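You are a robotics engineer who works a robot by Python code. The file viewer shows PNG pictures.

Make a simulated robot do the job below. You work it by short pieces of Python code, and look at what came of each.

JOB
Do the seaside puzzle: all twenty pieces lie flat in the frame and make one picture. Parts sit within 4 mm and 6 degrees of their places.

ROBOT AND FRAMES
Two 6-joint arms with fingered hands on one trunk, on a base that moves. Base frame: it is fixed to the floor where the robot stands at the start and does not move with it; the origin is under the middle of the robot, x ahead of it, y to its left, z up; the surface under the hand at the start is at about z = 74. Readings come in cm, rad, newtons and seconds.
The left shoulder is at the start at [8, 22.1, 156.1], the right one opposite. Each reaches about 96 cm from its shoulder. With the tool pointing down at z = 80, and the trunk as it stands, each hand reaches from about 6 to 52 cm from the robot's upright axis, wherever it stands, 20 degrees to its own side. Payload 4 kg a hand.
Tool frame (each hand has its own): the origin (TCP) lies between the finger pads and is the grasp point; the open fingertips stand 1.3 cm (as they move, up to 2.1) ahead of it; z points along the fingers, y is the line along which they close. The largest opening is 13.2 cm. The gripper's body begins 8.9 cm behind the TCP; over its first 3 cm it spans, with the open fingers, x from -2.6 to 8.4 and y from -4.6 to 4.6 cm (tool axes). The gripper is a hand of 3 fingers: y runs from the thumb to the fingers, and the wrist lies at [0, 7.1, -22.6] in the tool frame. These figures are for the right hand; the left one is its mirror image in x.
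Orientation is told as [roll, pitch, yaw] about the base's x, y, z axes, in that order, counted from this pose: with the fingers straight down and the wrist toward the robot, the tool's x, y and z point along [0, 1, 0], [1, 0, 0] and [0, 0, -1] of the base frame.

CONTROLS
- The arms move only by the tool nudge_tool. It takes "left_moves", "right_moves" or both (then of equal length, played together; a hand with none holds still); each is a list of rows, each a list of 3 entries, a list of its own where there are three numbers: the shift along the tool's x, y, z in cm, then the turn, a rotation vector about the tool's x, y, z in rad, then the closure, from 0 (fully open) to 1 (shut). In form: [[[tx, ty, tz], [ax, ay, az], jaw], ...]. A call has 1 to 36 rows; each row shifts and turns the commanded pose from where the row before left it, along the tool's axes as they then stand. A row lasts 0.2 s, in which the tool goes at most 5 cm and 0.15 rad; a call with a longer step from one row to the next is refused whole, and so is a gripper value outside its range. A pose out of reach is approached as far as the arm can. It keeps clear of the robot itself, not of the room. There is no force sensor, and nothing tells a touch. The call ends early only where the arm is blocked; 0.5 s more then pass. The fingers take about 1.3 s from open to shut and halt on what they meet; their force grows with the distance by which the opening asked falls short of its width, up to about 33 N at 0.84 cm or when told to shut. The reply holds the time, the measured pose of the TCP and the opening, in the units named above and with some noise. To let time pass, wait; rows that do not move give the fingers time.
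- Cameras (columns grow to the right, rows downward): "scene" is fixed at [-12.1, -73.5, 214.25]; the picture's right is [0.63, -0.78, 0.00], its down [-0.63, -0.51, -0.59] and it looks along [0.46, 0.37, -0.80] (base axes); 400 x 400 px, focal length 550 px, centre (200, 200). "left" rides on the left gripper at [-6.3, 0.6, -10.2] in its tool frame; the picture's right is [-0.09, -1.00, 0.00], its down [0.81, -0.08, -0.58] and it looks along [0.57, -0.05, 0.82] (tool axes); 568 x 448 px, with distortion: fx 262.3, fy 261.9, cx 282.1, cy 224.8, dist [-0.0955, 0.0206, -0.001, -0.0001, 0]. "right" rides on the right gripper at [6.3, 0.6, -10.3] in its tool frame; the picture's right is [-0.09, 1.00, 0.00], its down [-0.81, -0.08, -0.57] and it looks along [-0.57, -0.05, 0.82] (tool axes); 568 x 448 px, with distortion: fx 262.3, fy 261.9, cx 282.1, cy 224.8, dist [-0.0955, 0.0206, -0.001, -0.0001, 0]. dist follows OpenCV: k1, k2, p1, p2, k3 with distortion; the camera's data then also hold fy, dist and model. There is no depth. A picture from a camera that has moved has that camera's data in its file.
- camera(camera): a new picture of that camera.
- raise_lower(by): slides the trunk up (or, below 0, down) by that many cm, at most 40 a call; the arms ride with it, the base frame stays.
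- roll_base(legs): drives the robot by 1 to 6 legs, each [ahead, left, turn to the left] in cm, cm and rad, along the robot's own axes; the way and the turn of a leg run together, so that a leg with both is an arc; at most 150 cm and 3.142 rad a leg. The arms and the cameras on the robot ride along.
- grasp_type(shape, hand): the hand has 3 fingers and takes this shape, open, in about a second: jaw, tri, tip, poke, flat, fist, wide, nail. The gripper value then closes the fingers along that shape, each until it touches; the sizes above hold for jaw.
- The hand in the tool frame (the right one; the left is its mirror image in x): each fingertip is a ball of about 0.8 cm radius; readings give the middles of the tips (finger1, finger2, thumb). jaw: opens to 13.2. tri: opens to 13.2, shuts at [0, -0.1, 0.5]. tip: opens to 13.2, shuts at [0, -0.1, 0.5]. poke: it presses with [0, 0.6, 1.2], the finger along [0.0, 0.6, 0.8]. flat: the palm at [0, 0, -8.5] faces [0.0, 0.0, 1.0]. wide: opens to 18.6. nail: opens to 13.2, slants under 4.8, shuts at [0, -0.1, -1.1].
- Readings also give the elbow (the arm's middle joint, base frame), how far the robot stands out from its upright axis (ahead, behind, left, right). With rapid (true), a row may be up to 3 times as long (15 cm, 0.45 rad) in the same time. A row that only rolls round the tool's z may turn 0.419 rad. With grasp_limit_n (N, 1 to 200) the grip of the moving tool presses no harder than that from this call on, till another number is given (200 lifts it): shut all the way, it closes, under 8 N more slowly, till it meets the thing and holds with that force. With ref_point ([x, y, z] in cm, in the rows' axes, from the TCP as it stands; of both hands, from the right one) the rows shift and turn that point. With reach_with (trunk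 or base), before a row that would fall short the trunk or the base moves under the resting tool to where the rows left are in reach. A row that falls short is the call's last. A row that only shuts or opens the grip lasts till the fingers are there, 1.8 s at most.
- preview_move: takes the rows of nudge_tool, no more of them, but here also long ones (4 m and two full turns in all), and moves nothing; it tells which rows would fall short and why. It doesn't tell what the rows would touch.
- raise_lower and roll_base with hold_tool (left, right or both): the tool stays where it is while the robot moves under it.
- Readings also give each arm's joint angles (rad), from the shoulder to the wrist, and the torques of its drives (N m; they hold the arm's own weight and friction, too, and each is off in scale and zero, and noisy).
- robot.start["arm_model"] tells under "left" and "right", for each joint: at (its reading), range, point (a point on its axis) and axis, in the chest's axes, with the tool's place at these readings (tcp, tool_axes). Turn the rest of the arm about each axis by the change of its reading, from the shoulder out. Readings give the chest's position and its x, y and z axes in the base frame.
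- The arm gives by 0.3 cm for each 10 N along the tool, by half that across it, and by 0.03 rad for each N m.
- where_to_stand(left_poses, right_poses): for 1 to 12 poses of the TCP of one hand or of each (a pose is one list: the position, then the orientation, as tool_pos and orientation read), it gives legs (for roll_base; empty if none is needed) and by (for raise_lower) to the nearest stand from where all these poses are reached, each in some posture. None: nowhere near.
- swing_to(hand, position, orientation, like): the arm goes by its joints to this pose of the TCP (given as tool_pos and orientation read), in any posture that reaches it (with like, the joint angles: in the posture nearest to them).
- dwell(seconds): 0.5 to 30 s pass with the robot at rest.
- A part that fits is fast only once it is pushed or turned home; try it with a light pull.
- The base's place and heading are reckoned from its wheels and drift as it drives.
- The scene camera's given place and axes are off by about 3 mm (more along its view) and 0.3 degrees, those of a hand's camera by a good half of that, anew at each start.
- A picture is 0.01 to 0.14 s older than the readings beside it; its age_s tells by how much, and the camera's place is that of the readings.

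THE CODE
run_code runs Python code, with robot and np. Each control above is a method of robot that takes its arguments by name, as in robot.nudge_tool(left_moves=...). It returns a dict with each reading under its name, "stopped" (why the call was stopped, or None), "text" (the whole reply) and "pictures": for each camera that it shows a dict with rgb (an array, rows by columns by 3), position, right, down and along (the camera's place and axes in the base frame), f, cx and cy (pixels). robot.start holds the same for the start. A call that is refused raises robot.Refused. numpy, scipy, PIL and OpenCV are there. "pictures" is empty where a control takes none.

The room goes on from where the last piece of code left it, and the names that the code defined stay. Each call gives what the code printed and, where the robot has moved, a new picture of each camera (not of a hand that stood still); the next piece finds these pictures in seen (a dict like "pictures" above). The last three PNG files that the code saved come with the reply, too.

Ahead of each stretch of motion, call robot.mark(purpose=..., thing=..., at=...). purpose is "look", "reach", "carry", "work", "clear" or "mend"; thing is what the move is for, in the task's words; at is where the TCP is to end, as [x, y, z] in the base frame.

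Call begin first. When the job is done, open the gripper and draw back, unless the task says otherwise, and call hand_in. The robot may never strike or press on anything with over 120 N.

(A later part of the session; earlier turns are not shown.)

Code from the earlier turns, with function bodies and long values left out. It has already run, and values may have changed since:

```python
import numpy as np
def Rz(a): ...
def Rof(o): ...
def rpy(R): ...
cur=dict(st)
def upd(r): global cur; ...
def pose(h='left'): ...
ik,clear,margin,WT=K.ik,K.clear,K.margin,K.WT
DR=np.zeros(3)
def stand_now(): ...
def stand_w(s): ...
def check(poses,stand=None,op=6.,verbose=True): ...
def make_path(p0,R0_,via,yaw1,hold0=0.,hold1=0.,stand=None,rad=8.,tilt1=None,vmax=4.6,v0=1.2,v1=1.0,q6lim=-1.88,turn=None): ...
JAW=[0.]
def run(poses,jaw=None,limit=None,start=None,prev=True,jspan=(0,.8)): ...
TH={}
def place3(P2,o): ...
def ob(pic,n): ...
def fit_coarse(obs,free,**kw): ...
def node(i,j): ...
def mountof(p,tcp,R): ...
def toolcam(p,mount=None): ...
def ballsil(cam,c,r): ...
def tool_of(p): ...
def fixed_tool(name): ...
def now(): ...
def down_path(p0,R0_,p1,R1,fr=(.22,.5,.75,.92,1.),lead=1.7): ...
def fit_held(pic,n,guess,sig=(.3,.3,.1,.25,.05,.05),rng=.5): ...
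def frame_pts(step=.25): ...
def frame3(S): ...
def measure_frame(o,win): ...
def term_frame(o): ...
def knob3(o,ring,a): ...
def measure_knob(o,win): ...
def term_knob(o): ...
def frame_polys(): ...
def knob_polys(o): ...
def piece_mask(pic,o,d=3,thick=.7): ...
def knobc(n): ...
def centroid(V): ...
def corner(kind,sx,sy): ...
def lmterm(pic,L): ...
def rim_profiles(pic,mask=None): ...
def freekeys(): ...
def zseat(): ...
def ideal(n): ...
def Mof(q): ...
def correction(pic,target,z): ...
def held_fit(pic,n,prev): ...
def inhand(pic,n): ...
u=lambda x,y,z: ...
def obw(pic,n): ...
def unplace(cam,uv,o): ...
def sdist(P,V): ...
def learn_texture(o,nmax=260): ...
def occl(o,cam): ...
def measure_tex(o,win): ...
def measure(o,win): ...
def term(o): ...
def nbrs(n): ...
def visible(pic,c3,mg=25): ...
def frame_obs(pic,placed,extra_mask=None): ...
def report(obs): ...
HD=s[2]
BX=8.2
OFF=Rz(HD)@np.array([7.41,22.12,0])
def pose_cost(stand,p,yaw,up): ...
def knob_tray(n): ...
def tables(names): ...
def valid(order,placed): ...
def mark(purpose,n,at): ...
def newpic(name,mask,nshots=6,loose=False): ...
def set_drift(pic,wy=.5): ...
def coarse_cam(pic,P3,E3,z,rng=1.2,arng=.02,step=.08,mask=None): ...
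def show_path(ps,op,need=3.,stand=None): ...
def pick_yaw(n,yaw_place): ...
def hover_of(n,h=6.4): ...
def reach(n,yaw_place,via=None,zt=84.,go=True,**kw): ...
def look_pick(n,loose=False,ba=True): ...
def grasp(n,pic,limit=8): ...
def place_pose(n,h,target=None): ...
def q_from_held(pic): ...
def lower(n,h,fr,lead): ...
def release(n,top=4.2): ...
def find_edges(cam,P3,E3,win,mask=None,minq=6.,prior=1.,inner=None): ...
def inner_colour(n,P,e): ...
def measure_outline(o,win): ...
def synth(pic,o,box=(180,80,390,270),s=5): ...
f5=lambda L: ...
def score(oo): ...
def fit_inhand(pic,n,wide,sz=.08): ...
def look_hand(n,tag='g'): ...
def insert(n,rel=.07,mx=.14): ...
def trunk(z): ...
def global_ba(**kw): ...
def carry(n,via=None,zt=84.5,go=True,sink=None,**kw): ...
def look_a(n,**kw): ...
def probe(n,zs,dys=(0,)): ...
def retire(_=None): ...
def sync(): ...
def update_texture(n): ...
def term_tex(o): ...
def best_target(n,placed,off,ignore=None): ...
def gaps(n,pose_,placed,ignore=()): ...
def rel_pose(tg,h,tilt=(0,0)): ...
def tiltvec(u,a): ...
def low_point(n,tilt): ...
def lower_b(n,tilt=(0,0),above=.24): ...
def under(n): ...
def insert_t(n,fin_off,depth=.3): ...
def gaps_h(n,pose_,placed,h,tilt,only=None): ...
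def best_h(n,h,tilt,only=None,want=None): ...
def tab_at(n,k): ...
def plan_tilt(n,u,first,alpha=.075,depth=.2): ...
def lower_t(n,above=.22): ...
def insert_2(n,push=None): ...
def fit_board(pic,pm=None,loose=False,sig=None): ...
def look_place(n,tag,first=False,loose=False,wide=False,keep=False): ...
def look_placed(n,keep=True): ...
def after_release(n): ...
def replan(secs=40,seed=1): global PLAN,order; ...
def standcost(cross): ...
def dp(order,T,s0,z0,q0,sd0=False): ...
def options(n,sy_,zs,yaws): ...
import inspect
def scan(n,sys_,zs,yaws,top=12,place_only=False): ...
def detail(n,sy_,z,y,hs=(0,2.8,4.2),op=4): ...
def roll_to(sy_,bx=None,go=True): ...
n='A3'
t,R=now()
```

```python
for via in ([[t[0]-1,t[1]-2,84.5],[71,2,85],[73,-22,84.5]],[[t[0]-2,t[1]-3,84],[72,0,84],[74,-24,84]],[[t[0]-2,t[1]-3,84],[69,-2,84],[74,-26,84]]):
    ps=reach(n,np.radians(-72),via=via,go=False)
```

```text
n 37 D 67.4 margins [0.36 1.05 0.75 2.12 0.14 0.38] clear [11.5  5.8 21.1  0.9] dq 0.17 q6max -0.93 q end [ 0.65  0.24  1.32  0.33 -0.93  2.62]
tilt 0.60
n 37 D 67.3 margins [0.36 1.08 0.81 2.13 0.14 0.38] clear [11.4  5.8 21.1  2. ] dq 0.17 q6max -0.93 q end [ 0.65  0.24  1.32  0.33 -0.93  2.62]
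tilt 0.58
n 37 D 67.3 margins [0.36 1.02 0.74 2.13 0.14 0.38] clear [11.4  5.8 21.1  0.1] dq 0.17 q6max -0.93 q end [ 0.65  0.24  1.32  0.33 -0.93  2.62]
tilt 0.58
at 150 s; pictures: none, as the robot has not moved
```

```python
ps=reach(n,np.radians(-72),via=[[t[0]-2,t[1]-3,84],[72,0,84],[74,-24,84]]); pic=look_pick(n,loose=True)
```

```text
n 37 D 67.3 margins [0.36 1.08 0.81 2.13 0.14 0.38] clear [11.4  5.8 21.1  2. ] dq 0.17 q6max -0.93 q end [ 0.65  0.24  1.32  0.33 -0.93  2.62]
tilt 0.58
t 158.9 at [ 79.75 -29.75  81.41] err [ 0.03  0.01 -0.12] [ 0.001  0.004 -0.005] open 5.9 chest z 143.78
BA 10s size [5.808 6.221] g [0.129] z [75.124] mount [0.217 0.009 0.19  0.003 0.004 0.001] F [79.695 34.034 -0.006] Fz [75.732] Fdim [11.682 15.588  1.985  0.759] c [0.051] Wz [75.809] sd c [0.01] sd g [0.004]
hA3 coarse [-0.16  -0.16   0.     9.091] C [0.475 0.41  0.04  0.001 0.    0.001] tex 188 K [0.03 0.  ]
A3 n266 0.18; A5 n129 0.14; B4 n253 0.13; A3/k n54 0.15; 
knob in tool [-0.    0.06  6.32]
at 159 s; pictures: scene, left, o1.png
```

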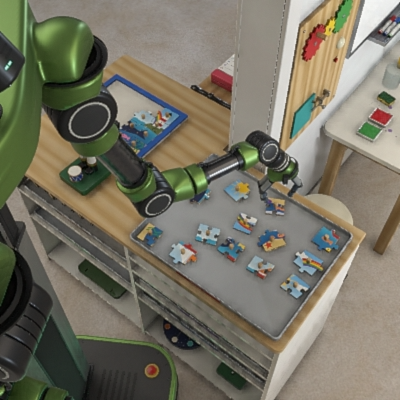

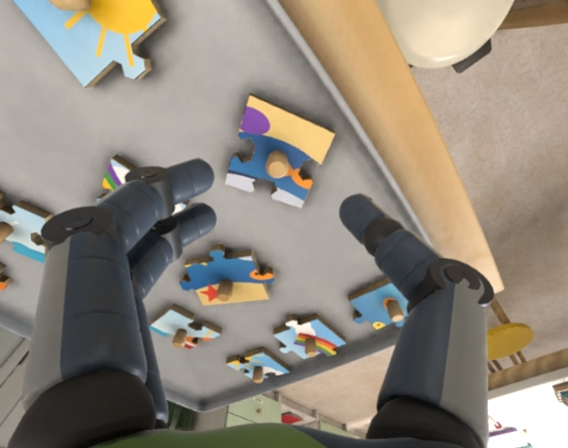

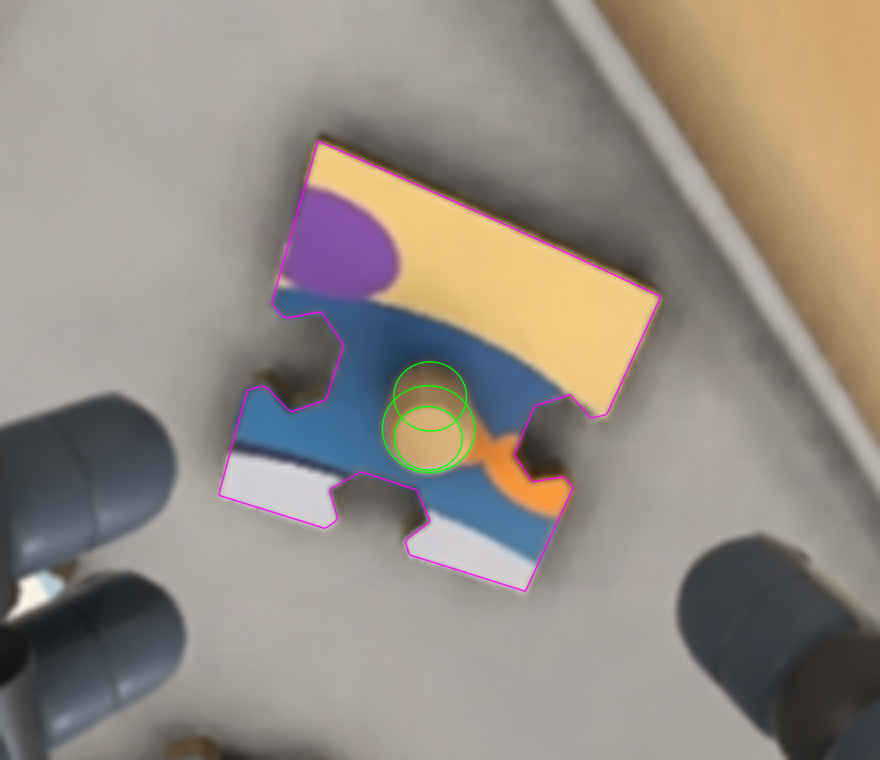

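```python
grasp(n,pic)
t,R=now(); h,Rh=place_pose(n,2.8); print(h,np.degrees(rpy(Rh)))
ps=carry(n,via=[[t[0]-.5,t[1],84],[73,-12,84.5],[h[0]+1.5,h[1]-4,84]],go=False)
```

```text
n 5 D 64.2 margins [1.22 1.39 1.12 2.49 1.1  0.4 ] clear [28.   5.7 16.6  7. ] dq 0.04 q6max -0.80 q end [ 0.65  0.26  1.16  0.37 -0.8   2.55]
t 163.2 grip 0.19 [[-1.22, 1.14, 0.45], [1.22, 0.63, 0.52], [-0.02, -0.95, 0.35]] torques 11.86 7.75
  held fits [(253, -0.01), (253, -0.01), (253, -0.01), (252, -0.01), (252, -0.01), (252, -0.01)]
A3 n136 0.15; A3/t n128 0.06; A3/k n49 0.17; 
inhand [ 0.039  0.354  1.861  0.029 -0.003  1.253]
[70.54247384 33.94796161 80.54105512] [ -0.66249484  -1.52748887 -72.23086449]
n 31 D 68.5 margins [0.15 1.09 0.81 2.14 0.14 0.44] clear [ 3.8  4.8 18.1  2.2] dq 0.18 q6max -0.85 q end [ 1.72  0.53  0.85 -0.7  -1.17 -1.76]
tilt 0.54
at 163 s; pictures: scene, left, o1.png
```

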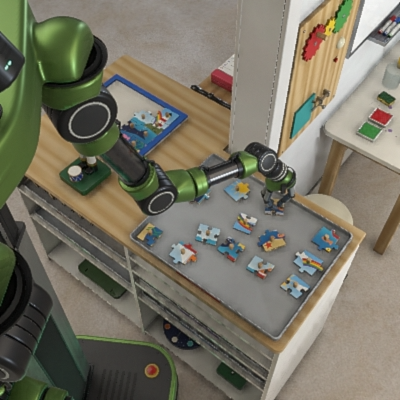

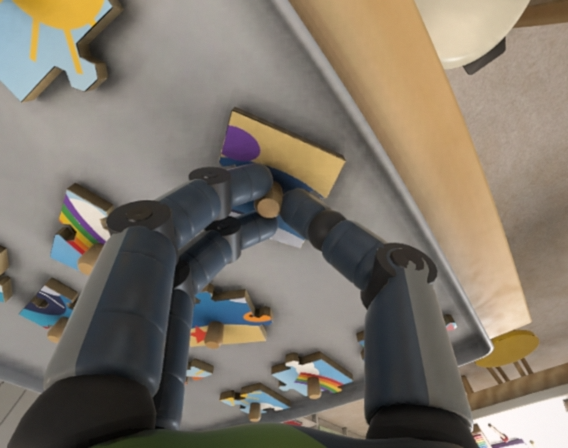

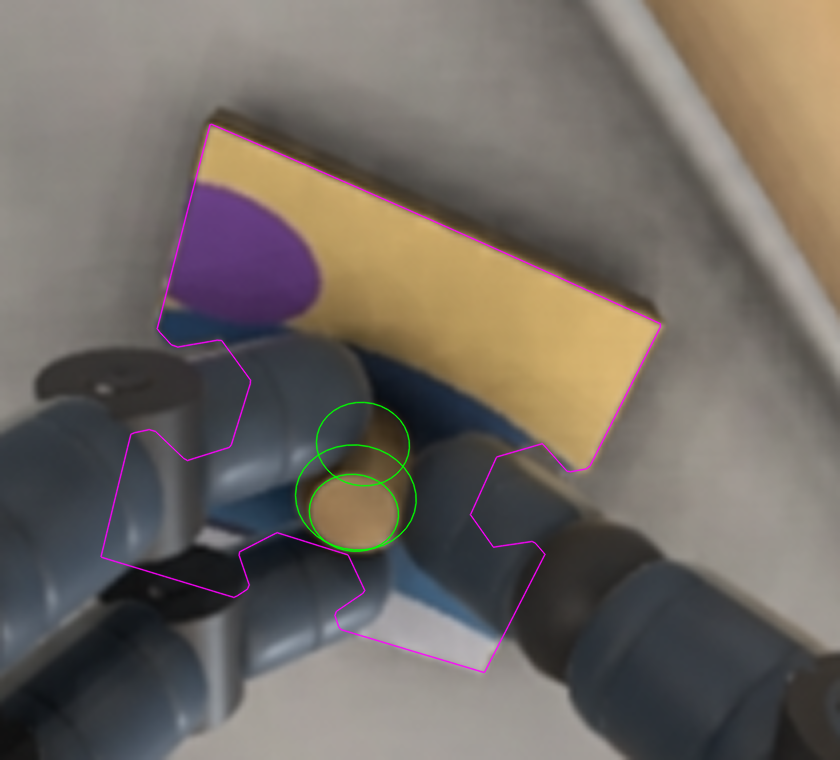

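```python
ps=carry(n,via=[[t[0]-1.5,t[1],83.5],[72,-16,84.5],[h[0]+1.5,h[1]-4,84]],go=False)
c=check(ps,op=1.5,verbose=False); assert c['cl'][0]>3.5 and c['cl'][1]>4.5
ps=carry(n,via=[[t[0]-1.5,t[1],83.5],[72,-16,84.5],[h[0]+1.5,h[1]-4,84]]); pic=look_a(n,loose=True)
```

```text
n 31 D 68.5 margins [0.15 1.07 0.79 2.14 0.14 0.43] clear [ 3.8  6.  18.1  1.4] dq 0.18 q6max -0.85 q end [ 1.72  0.53  0.85 -0.7  -1.17 -1.76]
tilt 0.54
n 31 D 68.5 margins [0.15 1.07 0.79 2.14 0.14 0.43] clear [ 3.8  6.  18.1  1.4] dq 0.18 q6max -0.85 q end [ 1.72  0.53  0.85 -0.7  -1.17 -1.76]
tilt 0.54
t 170.8 at [70.5  34.08 80.81] err [-0.04  0.13  0.27] [ 0.001 -0.002 -0.   ] open 0.25 chest z 143.78
  held fits [(216, 0.01), (215, 0.01), (215, 0.01), (215, 0.01), (215, 0.02), (215, 0.02)]
A3 n138 0.35; A3/t n119 0.10; A3/k n48 0.22; frame n483 0.08; C1/t n146 0.08; C1/k n52 0.32; 
aA3 coarse [0.4   0.4   0.    9.186] C [-0.007 -0.02   0.018  0.     0.001  0.001] sd [0.005 0.017 0.007 0.001] inhand [ 0.098  0.42   1.852  0.062 -0.01   1.214]
  off target [-0.274 -0.348 -0.037] height 3.29 tilt [ 0.063 -0.015] target-ideal [-0.04   0.019 -0.001] gaps now [None, -0.387, -0.298, None] at target [None, 0.092, 0.086, None]
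at 171 s; pictures: scene, left, o2.png
```

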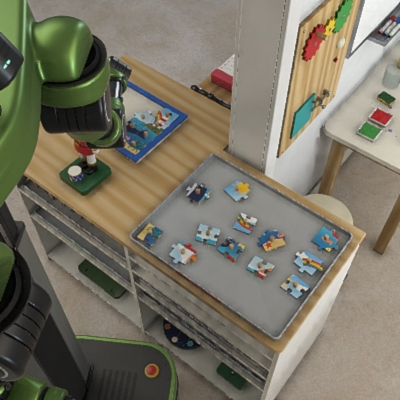

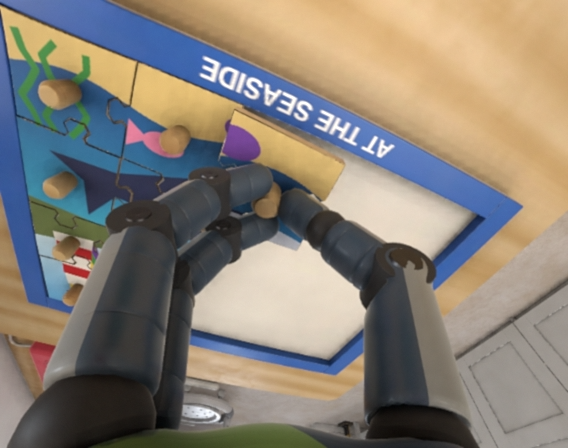

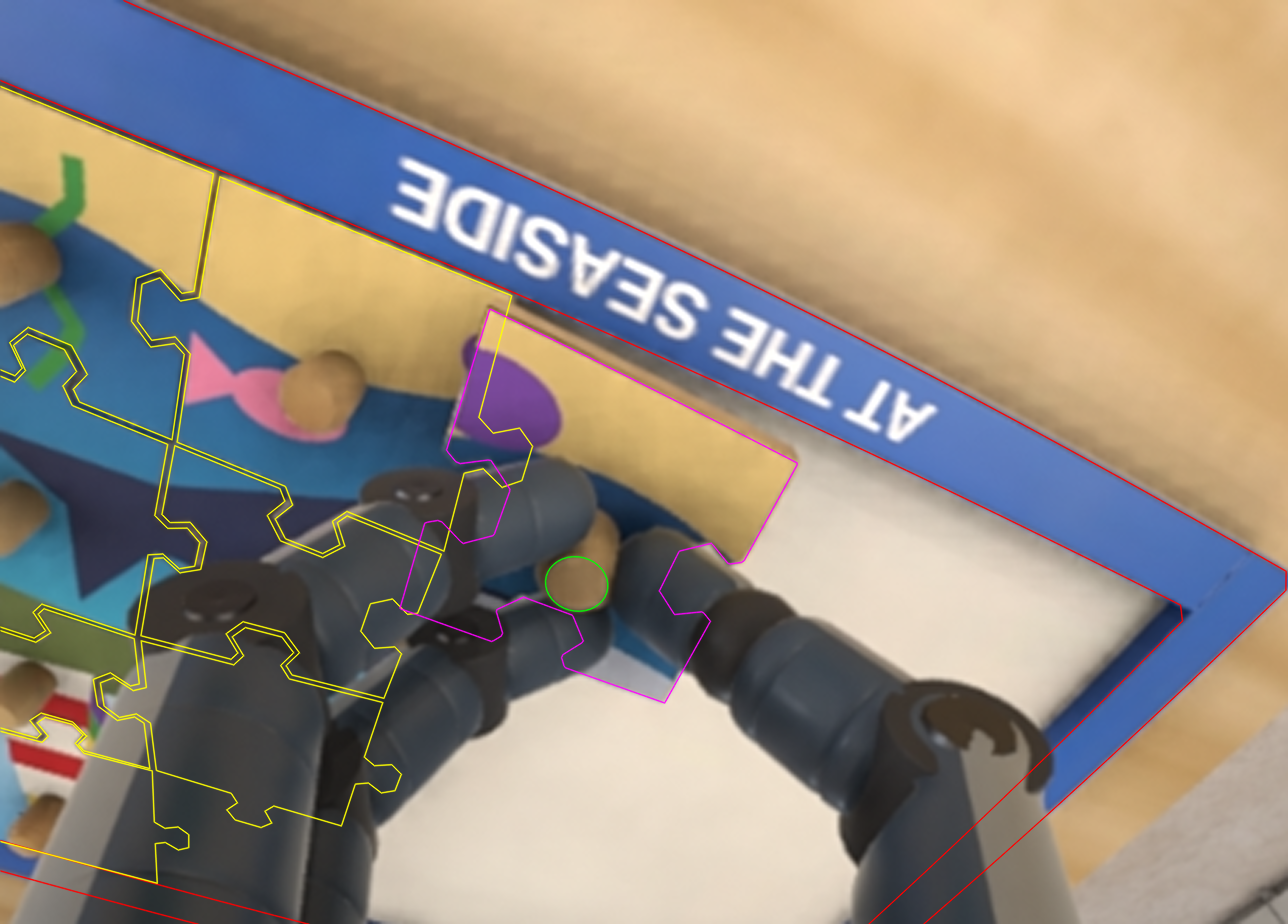

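```python
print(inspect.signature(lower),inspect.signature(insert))
lower(n,.92,(.3,.62,.87,1.),1.7); pic=look_place(n,'b',wide=True)
```

```text
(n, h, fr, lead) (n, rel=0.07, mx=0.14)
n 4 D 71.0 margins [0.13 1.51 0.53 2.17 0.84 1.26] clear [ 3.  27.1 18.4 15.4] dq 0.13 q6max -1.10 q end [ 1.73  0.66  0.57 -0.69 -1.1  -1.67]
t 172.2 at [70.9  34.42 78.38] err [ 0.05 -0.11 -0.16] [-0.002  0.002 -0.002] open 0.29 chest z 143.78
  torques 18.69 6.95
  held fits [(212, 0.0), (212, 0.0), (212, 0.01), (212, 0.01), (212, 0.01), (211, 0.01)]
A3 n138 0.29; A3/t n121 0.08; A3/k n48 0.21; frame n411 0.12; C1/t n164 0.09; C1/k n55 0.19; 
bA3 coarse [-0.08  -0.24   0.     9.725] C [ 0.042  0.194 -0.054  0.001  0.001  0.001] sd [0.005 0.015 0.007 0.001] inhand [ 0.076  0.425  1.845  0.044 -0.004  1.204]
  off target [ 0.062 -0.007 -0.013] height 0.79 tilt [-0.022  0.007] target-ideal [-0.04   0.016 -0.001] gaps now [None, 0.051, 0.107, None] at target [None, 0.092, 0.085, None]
at 172 s; pictures: scene, left, o2.png
```

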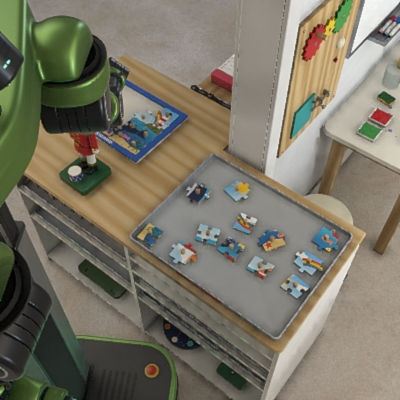

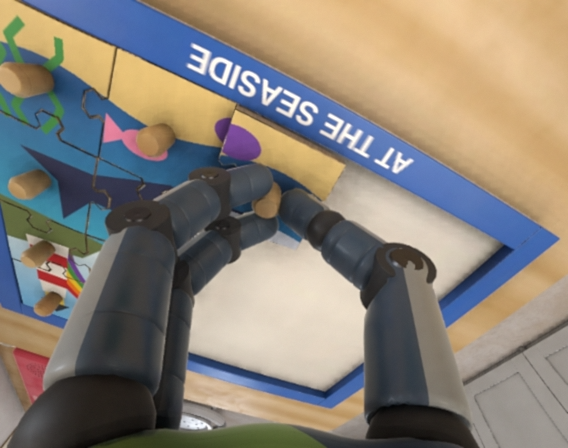

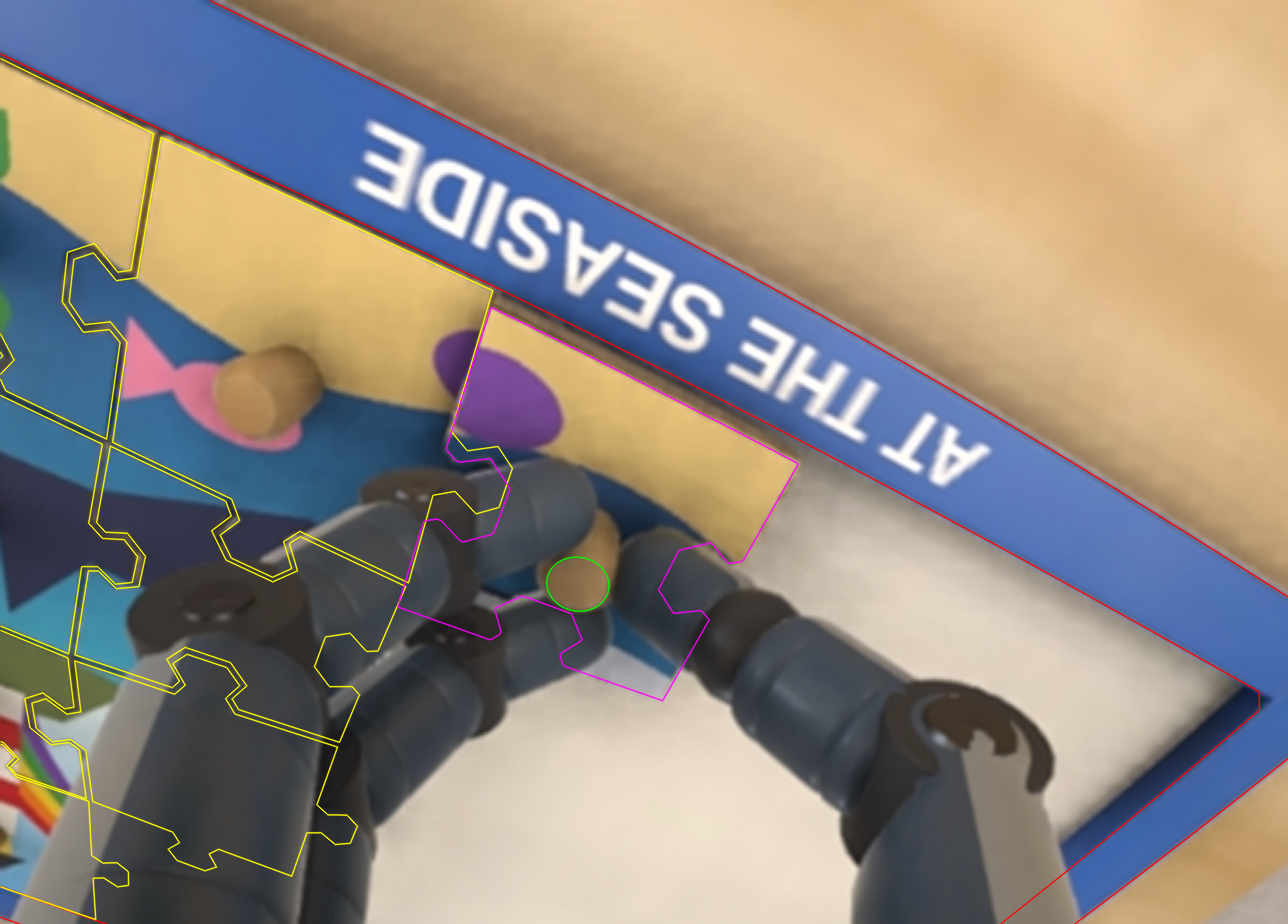

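```python
insert(n,rel=.07,mx=.1); pic=look_place(n,'s',wide=True)
```

```text
n 5 D 71.0 margins [0.14 1.52 0.52 2.15 0.89 1.34] clear [ 3.1 27.3 17.5 16.4] dq 0.02 q6max -1.08 q end [ 1.73  0.65  0.56 -0.71 -1.08 -1.63]
  torques before 18.69 6.95
t 173.8 at [70.72 34.53 77.4 ] err [-0.11  0.34 -0.32] [0.002 0.003 0.003] open 0.29 chest z 143.78
  torques 18.57 7.25 aimed at ideal+ [-0.008 -0.079  0.   ]
  held fits [(218, 0.01), (218, 0.01), (218, 0.01), (218, 0.01), (218, 0.01), (218, 0.01)]
A3 n138 0.19; A3/t n120 0.08; A3/k n47 0.17; frame n405 0.15; C1/t n161 0.10; C1/k n52 0.27; 
sA3 coarse [-0.08  0.16  0.    8.91] C [0.126 0.004 0.03  0.001 0.    0.002] sd [0.005 0.015 0.007 0.001] inhand [ 0.077  0.439  1.833  0.035 -0.006  1.202]
  off target [-0.025 -0.006  0.002] height 0.01 tilt [-0.009  0.001] target-ideal [-0.04   0.021 -0.001] gaps now [None, 0.101, 0.063, None] at target [None, 0.092, 0.086, None]
at 174 s; pictures: scene, left, o2.png
```

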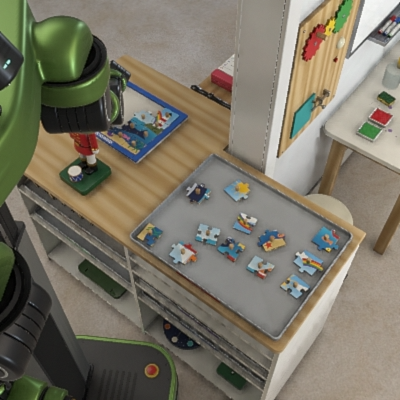

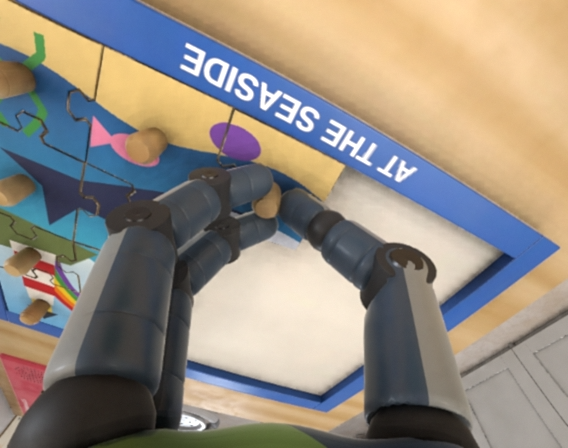

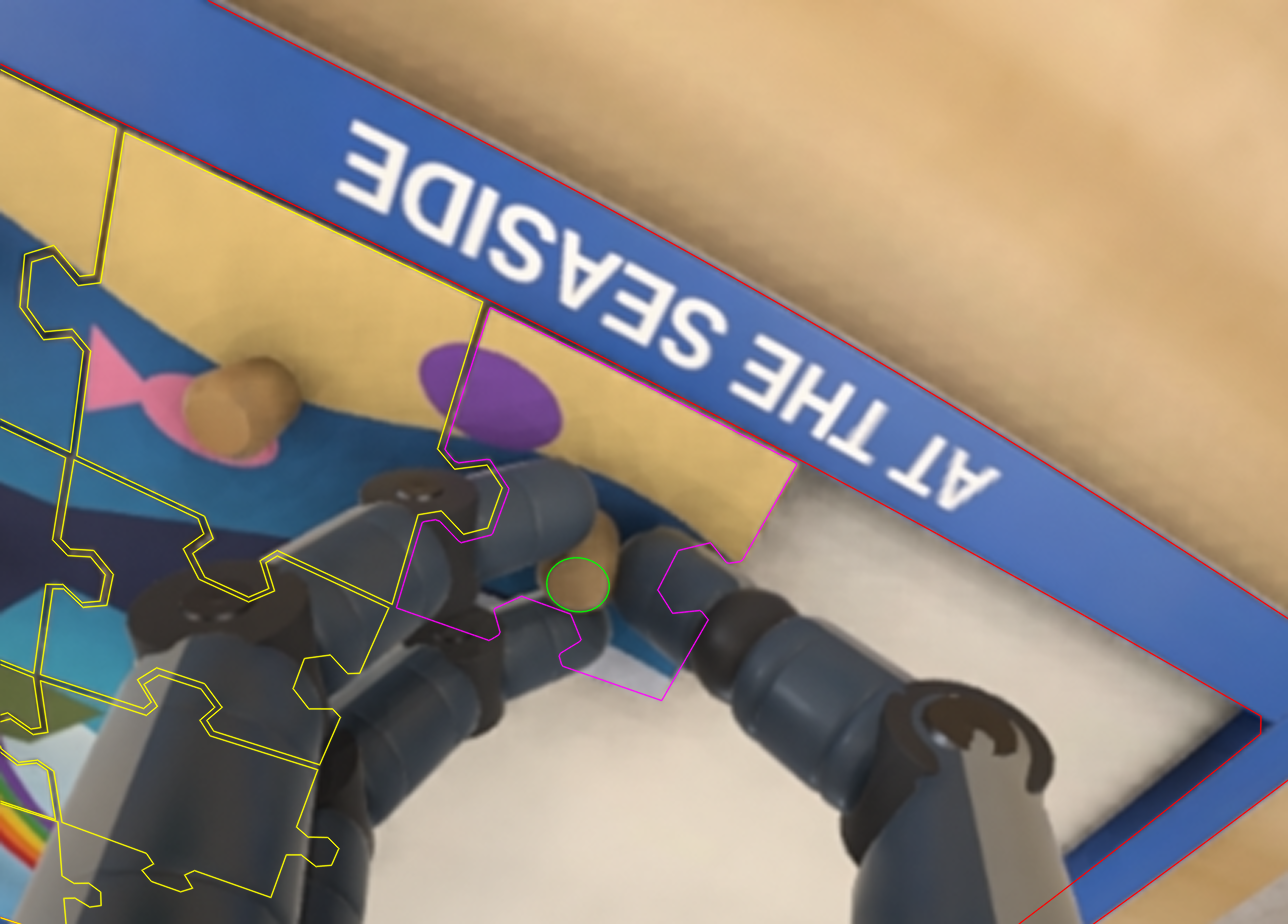

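```python
release(n); after_release(n)
_=scan('B1',[None],[128,131,134,137,140,143.7],range(-100,-30,5),8)
_=scan('B3',[None],[128,131,134,137],range(-140,-80,10),6)
_=scan('C2',[None],[128,131,134,137,140],range(-140,-30,10),6)
_=scan('B5',[None],[128,131,134,137,140],range(-160,-60,10),6)
```

```text
frame n544 0.07; C1/t n158 0.07; C1/k n56 0.23; A3 n133 0.23; A3/t n188 0.09; A3/k n56 0.26; 
rA3 C [0.115 0.057 0.153 0.001 0.002 0.002] piece-ideal [-0.091  0.01   0.002] height -0.03+-0.03 tilt [-0.003 -0.   ] gaps [None, 0.112, 0.034, None]
release shift in tool [-0.026 -0.004] 0.001
D5 -0.01 +0.02 +0.008  D4 +0.01 -0.01 +0.008  B2 +0.02 +0.03 +0.006  C1 -0.05 +0.00 +0.005  A1 +0.01 +0.18 +0.024  A4 -0.07 +0.01 +0.006  D3 -0.02 +0.03 +0.007  A3 -0.09 +0.01 +0.002
B1 sy None z 131 yaw -45 pick 0.0 place 1.5
B1 sy None z 131 yaw -50 pick 0.0 place 1.7
B1 sy None z 131 yaw -60 pick 0.0 place 1.7
B1 sy None z 131 yaw -55 pick 0.0 place 1.7
B1 sy None z 128 yaw -45 pick 0.0 place 2.4
B1 sy None z 128 yaw -40 pick 0.0 place 2.5
B1 sy None z 128 yaw -35 pick 0.0 place 2.8
B1 sy None z 137 yaw -75 pick inf place 0.7
B3 sy None z 128 yaw -100 pick 0.0 place 0.3
B3 sy None z 128 yaw -110 pick 0.3 place 0.0
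B3 sy None z 131 yaw -110 pick 0.0 place 0.5
B3 sy None z 131 yaw -120 pick 0.6 place 0.2
B3 sy None z 128 yaw -90 pick 0.0 place 0.8
B3 sy None z 131 yaw -100 pick 0.0 place 1.0
C2 sy None z 128 yaw -80 pick inf place 0.5
C2 sy None z 128 yaw -90 pick inf place 0.6
C2 sy None z 131 yaw -90 pick inf place 0.6
C2 sy None z 131 yaw -100 pick inf place 0.7
C2 sy None z 134 yaw -110 pick inf place 0.7
C2 sy None z 134 yaw -100 pick inf place 0.9
B5 sy None z 128 yaw -130 pick inf place 1.4
at 176 s; pictures: scene, left, o3.png
```

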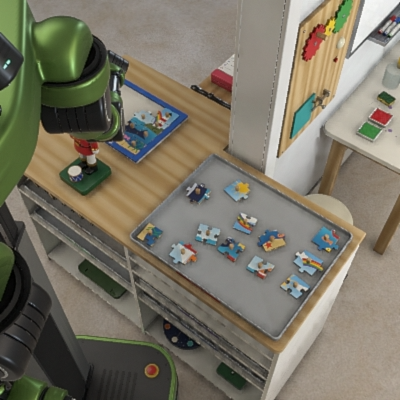

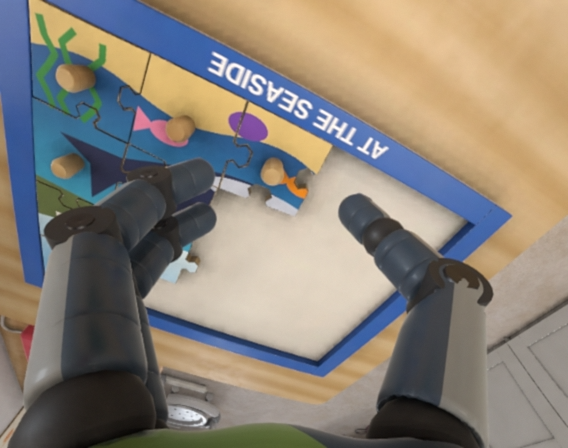

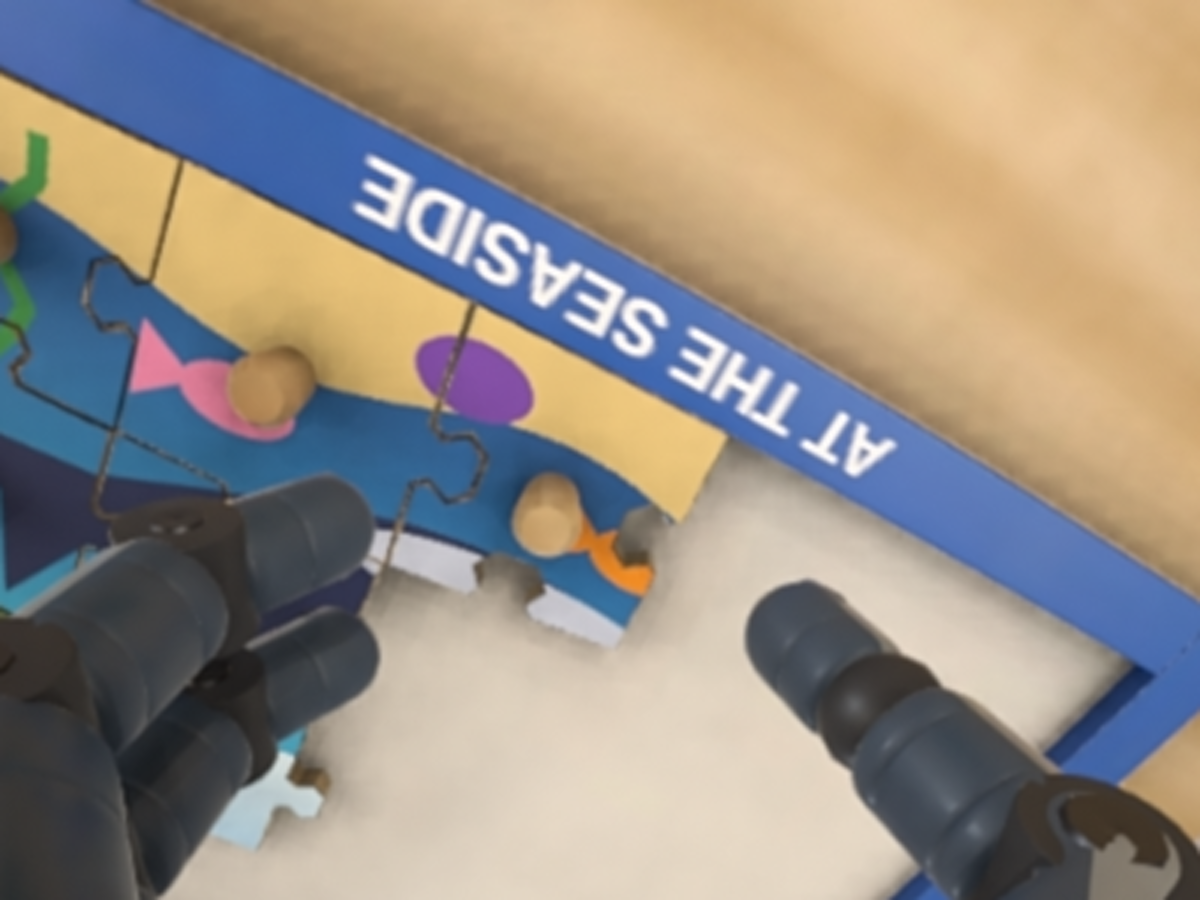

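```python
print(JAW,stand_w(stand_now())[1]+OFF[1])
_=scan('B1',[None],[130,131,132,133,134,135,136],range(-80,-40,4),8)
for a in [(None,131,-50),(None,133,-56),(None,135,-64)]: detail('B1',*a,hs=(0,4.2))
for a in [(None,131,-110),(None,133,-116),(None,129,-105)]: detail('B3',*a,hs=(0,4.2))
for m in ['B1','B3']: print(m,np.degrees(ideal(m)[2]-TH['P'+m][2]))
```

```text
[0.55] -8.479904495588276
B1 sy None z 134 yaw -56 pick 0.0 place 0.9
B1 sy None z 133 yaw -52 pick 0.0 place 1.0
B1 sy None z 133 yaw -56 pick 0.0 place 1.0
B1 sy None z 133 yaw -60 pick 0.0 place 1.1
B1 sy None z 132 yaw -48 pick 0.0 place 1.2
B1 sy None z 132 yaw -52 pick 0.0 place 1.3
B1 sy None z 132 yaw -56 pick 0.0 place 1.4
B1 sy None z 132 yaw -60 pick 0.0 place 1.4
B1 None 131 -50 h 0 D 69.7 mg [0.22 1.41 0.7  2.17 0.45 1.53] q [ 1.64  0.76  0.73 -0.7  -1.56 -1.48] cl [ 4.  23.7 17.3 18.7]
B1 None 131 -50 h 4.2 D 67.9 mg [0.22 1.43 0.86 2.16 0.34 1.44] q [ 1.64  0.74  0.9  -0.7  -1.66 -1.57] cl [ 4.4 23.7 20.6 18.4]
B1 None 133 -56 h 0 D 69.9 mg [0.22 1.42 0.67 2.16 0.55 1.48] q [ 1.64  0.74  0.71 -0.7  -1.45 -1.53] cl [ 4.6 23.5 17.3 18.5]
B1 None 133 -56 h 4.2 D 68.0 mg [0.22 1.45 0.85 2.16 0.44 1.38] q [ 1.64  0.71  0.89 -0.7  -1.57 -1.62] cl [ 5.  23.5 21.5 18. ]
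B1 None 135 -64 h 0 D 70.0 mg [0.22 1.45 0.66 2.15 0.67 1.39] q [ 1.64  0.72  0.69 -0.71 -1.33 -1.61] cl [ 5.  23.4 17.3 18. ]
B1 None 135 -64 h 4.2 D 68.0 mg [0.22 1.49 0.85 2.17 0.55 1.29] q [ 1.64  0.68  0.89 -0.69 -1.45 -1.71] cl [ 5.4 23.4 21.5 17.4]
B3 None 131 -110 h 0 D 69.5 mg [0.37 1.41 0.71 2.33 1.   0.76] q [ 1.5   0.75  0.75 -0.53 -1.01 -2.24] cl [ 9.  15.2 17.3 18.6]
B3 None 131 -110 h 4.2 D 67.8 mg [0.37 1.43 0.87 2.37 0.87 0.68] q [ 1.5   0.73  0.91 -0.49 -1.13 -2.32] cl [ 9.1 15.2 20.5 18.3]
B3 None 133 -116 h 0 D 70.0 mg [0.36 1.41 0.66 2.37 1.1  0.67] q [ 1.51  0.75  0.69 -0.49 -0.91 -2.33] cl [ 9.1 15.7 17.3 18.6]
B3 None 133 -116 h 4.2 D 68.2 mg [0.36 1.45 0.84 2.42 0.97 0.59] q [ 1.51  0.72  0.88 -0.44 -1.04 -2.41] cl [ 9.3 15.7 21.5 18.1]
B3 None 129 -105 h 0 D 69.1 mg [0.37 1.41 0.76 2.31 0.9  0.82] q [ 1.49  0.76  0.79 -0.56 -1.11 -2.18] cl [ 8.8 14.9 17.3 18.7]
B3 None 129 -105 h 4.2 D 67.4 mg [0.37 1.42 0.9  2.34 0.79 0.75] q [ 1.49  0.75  0.94 -0.53 -1.22 -2.25] cl [ 8.9 14.9 19.1 18.6]
B1 84.12443095144421
B3 167.10081726978686
at 176 s; pictures: none, as the robot has not moved
```

```python
def reach2(n,yaw_place,via,sink=None,go=True,need=3.,**kw):
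    t,R=now(); h=hover_of(n); yw=pick_yaw(n,yaw_place); dz=0 if sink is None else cur['chest position'][2]-sink
    ps=make_path(t,R,list(via)+[h+[0,0,dz]],yw,**kw); show_path(ps,6.,need); print('tilt %.2f'%make_path.tilt)
    s=stand_now(); s[3]-=dz; Rh=Rof([0,0,yw]); show_path([(h,Rh),(h-[0,0,4.5],Rh)],6.,stand=s)
    if go:
        mark('reach',n,hover_of(n,2)); run(ps,.55,start=(t,R))
        if dz: trunk(sink)
    return ps
n='B1'; options('B3',None,[133],[-120,-116,-112,-108]); t,R=now(); h=hover_of(n)
ps=reach2(n,np.radians(-56),[[t[0]+.5,t[1]-3,85],[70,12,91]],sink=133,go=False)
```

```text
-120 pick [0.3] place [0.7]
-116 pick [0.1] place [0.8]
-112 pick [0.] place [0.9]
-108 pick [0.] place [inf]
n 12 D 67.3 margins [0.15 1.03 0.51 2.22 0.58 0.6 ] clear [ 3.8 16.1 22.3  0.9] dq 0.21 q6max -1.27 q end [ 0.91 -0.12  2.05 -0.48 -1.43 -2.4 ]
tilt 0.00
n 2 D 46.8 margins [0.96 1.01 0.51 2.37 0.58 0.6 ] clear [21.1 16.1 12.   0.3] dq 0.12 q6max -1.31 q end [ 0.91 -0.14  1.94 -0.5  -1.31 -2.34]
at 176 s; pictures: none, as the robot has not moved
```

```python
ps=reach2(n,np.radians(-56),[[t[0]+.5,t[1]-3,85],[70,12,91]],sink=133); pic=look_pick(n)
```

```text
n 12 D 67.3 margins [0.15 1.03 0.51 2.22 0.58 0.6 ] clear [ 3.8 16.1 22.3  0.9] dq 0.21 q6max -1.27 q end [ 0.91 -0.12  2.05 -0.48 -1.43 -2.4 ]
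tilt 0.00
n 2 D 46.8 margins [0.96 1.01 0.51 2.37 0.58 0.6 ] clear [21.1 16.1 12.   0.3] dq 0.12 q6max -1.31 q end [ 0.91 -0.14  1.94 -0.5  -1.31 -2.34]
t 179.7 at [69.1  -7.3  92.47] err [ 0.3  -0.02  0.17] [ 0.008 -0.001  0.002] open 5.88 chest z 143.8
trunk 133.29 tcp [69.05, -7.15, 81.74]
BA 17s size [5.806 6.217] g [0.131] z [75.136] mount [0.218 0.009 0.19  0.002 0.004 0.002] F [79.693 34.029 -0.006] Fz [75.732] Fdim [11.678 15.582  1.983  0.759] c [0.053] Wz [75.81] sd c [0.009] sd g [0.004]
hB1 coarse [-0.08  -0.08   0.    12.738] C [ 0.288  0.241  0.054 -0.002 -0.001  0.001] tex 257 K [0.01 0.02]
A2 n264 0.13; B1 n274 0.16; C2 n232 0.11; B1/k n53 0.16; 
knob in tool [0.02 0.41 6.52]
at 181 s; pictures: scene, right, left, o1.png
```

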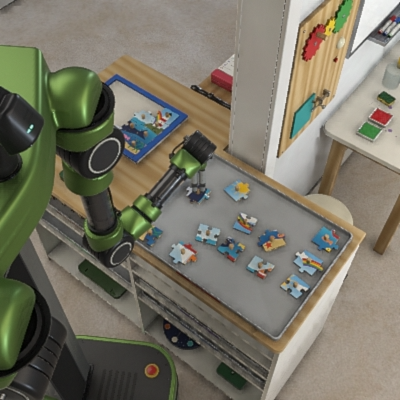

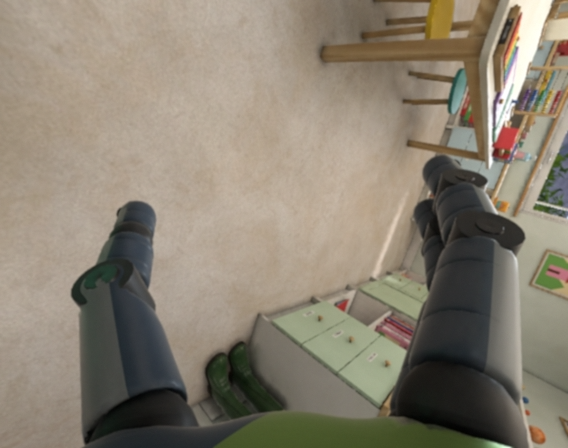

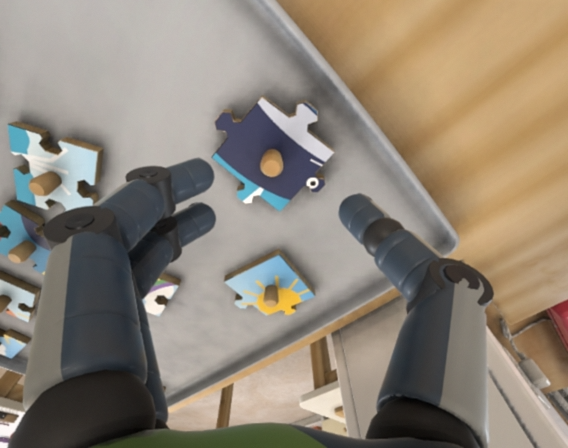

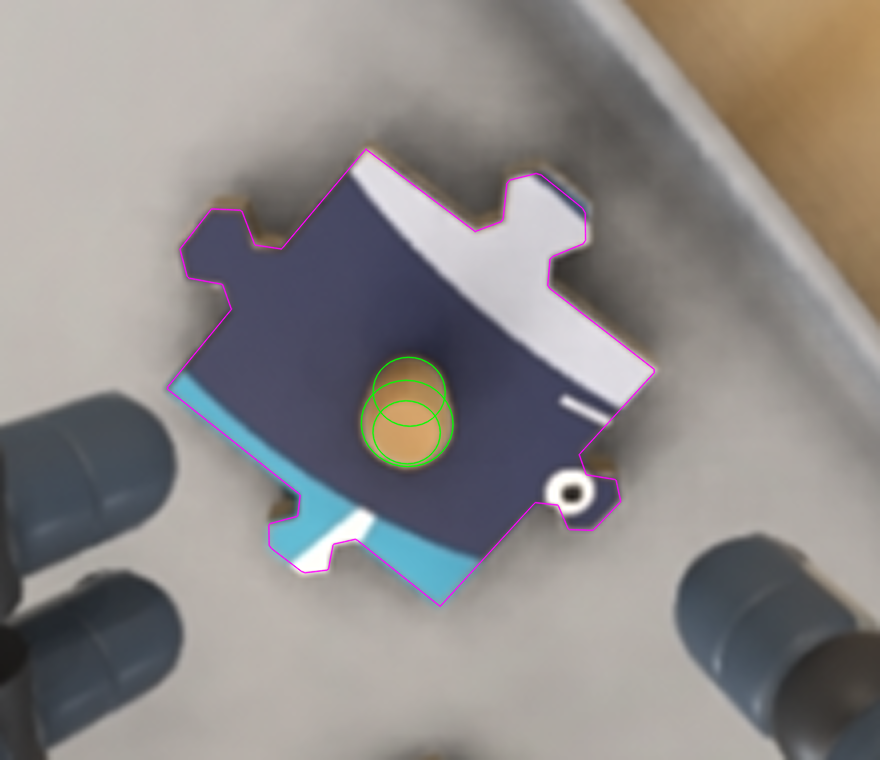

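```python
grasp(n,pic)
t,R=now(); h,Rh=place_pose(n,2.8); print(h,np.degrees(rpy(Rh)))
ps=carry(n,via=[[t[0],t[1]+1,84],[h[0]-.5,h[1]-4,84]],go=False)
```

```text
n 5 D 46.8 margins [0.96 1.   0.54 2.36 0.61 0.62] clear [21.  16.3 12.2  0.2] dq 0.03 q6max -1.30 q end [ 0.91 -0.15  1.94 -0.5  -1.3  -2.33]
t 185.1 grip 0.29 [[-1.18, 0.86, 0.55], [1.17, 1.0, 0.39], [0.0, -1.02, 0.44]] torques 5.1 8.13
  held fits [(267, 0.14), (267, 0.14), (267, 0.14), (267, 0.14), (267, 0.14), (266, 0.14)]
B1 n156 0.16; B1/t n127 0.06; B1/k n45 0.12; 
inhand [0.157 0.344 1.707 0.003 0.012 0.981]
[76.21062764 34.05042849 80.39165586] [  0.47373445  -0.55520731 -56.62677107]
n 14 D 68.5 margins [0.22 1.01 0.51 2.16 0.38 0.64] clear [ 4.6 13.9 12.   0.3] dq 0.19 q6max -1.33 q end [ 1.65  0.7   0.85 -0.7  -1.52 -1.61]
tilt 0.00
at 185 s; pictures: scene, left, o1.png
```

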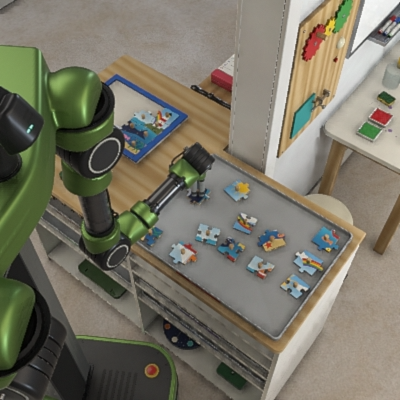

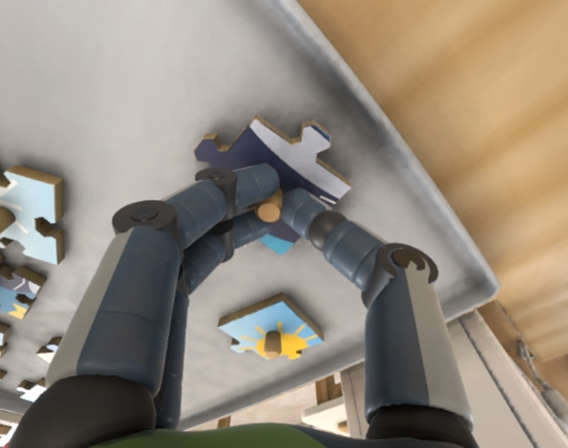

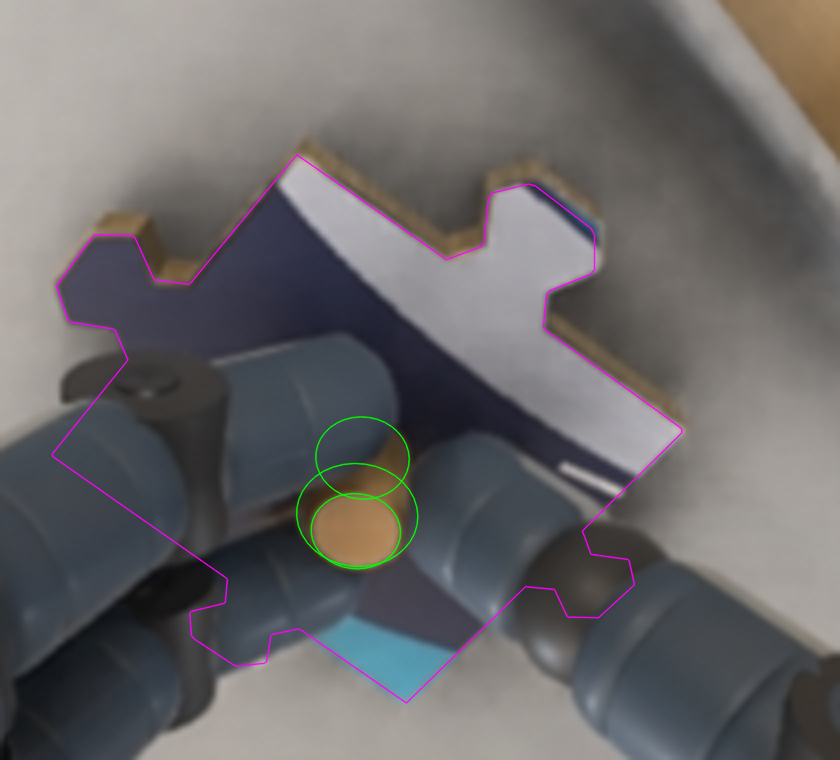

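```python
ps=carry(n,via=[[t[0],t[1]+1,84],[h[0]-.5,h[1]-4,84]]); pic=look_a(n)
for u,f in [((-1,.5),[2]),((.5,-1),[1])]: plan_tilt(n,u,f,.05,.2)
```

```text
n 14 D 68.5 margins [0.22 1.01 0.51 2.16 0.38 0.64] clear [ 4.6 13.9 12.   0.3] dq 0.19 q6max -1.33 q end [ 1.65  0.7   0.85 -0.7  -1.52 -1.61]
tilt 0.00
t 188.5 at [76.16 34.2  80.58] err [-0.05  0.15  0.19] [ 0.002 -0.002 -0.003] open 0.25 chest z 133.24
  held fits [(252, -0.02), (251, -0.02), (251, -0.03), (250, -0.02), (250, -0.03), (248, -0.01)]
  moved  D3 [0.017 0.044 0.002]
B1 n158 0.22; B1/t n127 0.08; B1/k n48 0.24; frame n498 0.08; A4 n15 0.68; A4/t n65 0.06; A4/k n53 0.20; A3 n117 0.44; A3/t n176 0.11; A3/k n50 0.17; 
aB1 coarse [ 0.16   0.16   0.    11.545] C [ 0.096  0.054 -0.022 -0.001 -0.001 -0.   ] sd [0.007 0.012 0.005 0.   ] inhand [0.192 0.345 1.728 0.045 0.03  0.957]
  off target [-0.138 -0.205 -0.026] height 3.05 tilt [0.048 0.029] target-ideal [-0.073  0.017 -0.001] gaps now [None, -0.172, -0.072, None] at target [None, 0.12, 0.117, None]
  stage 1 [-0.067  0.016 -0.002] gap 0.115 stage 2 [-0.079  0.012  0.001] gap 0.125 he 0.65 lp 0.19 floor room 0.45 others tabs over top [np.float64(0.03)]
  stage 1 [-0.068  0.022 -0.002] gap 0.118 stage 2 [-0.074  0.021 -0.001] gap 0.122 he 0.66 lp 0.19 floor room 0.46 others tabs over top [np.float64(0.03)]
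at 189 s; pictures: scene, left, o2.png
```

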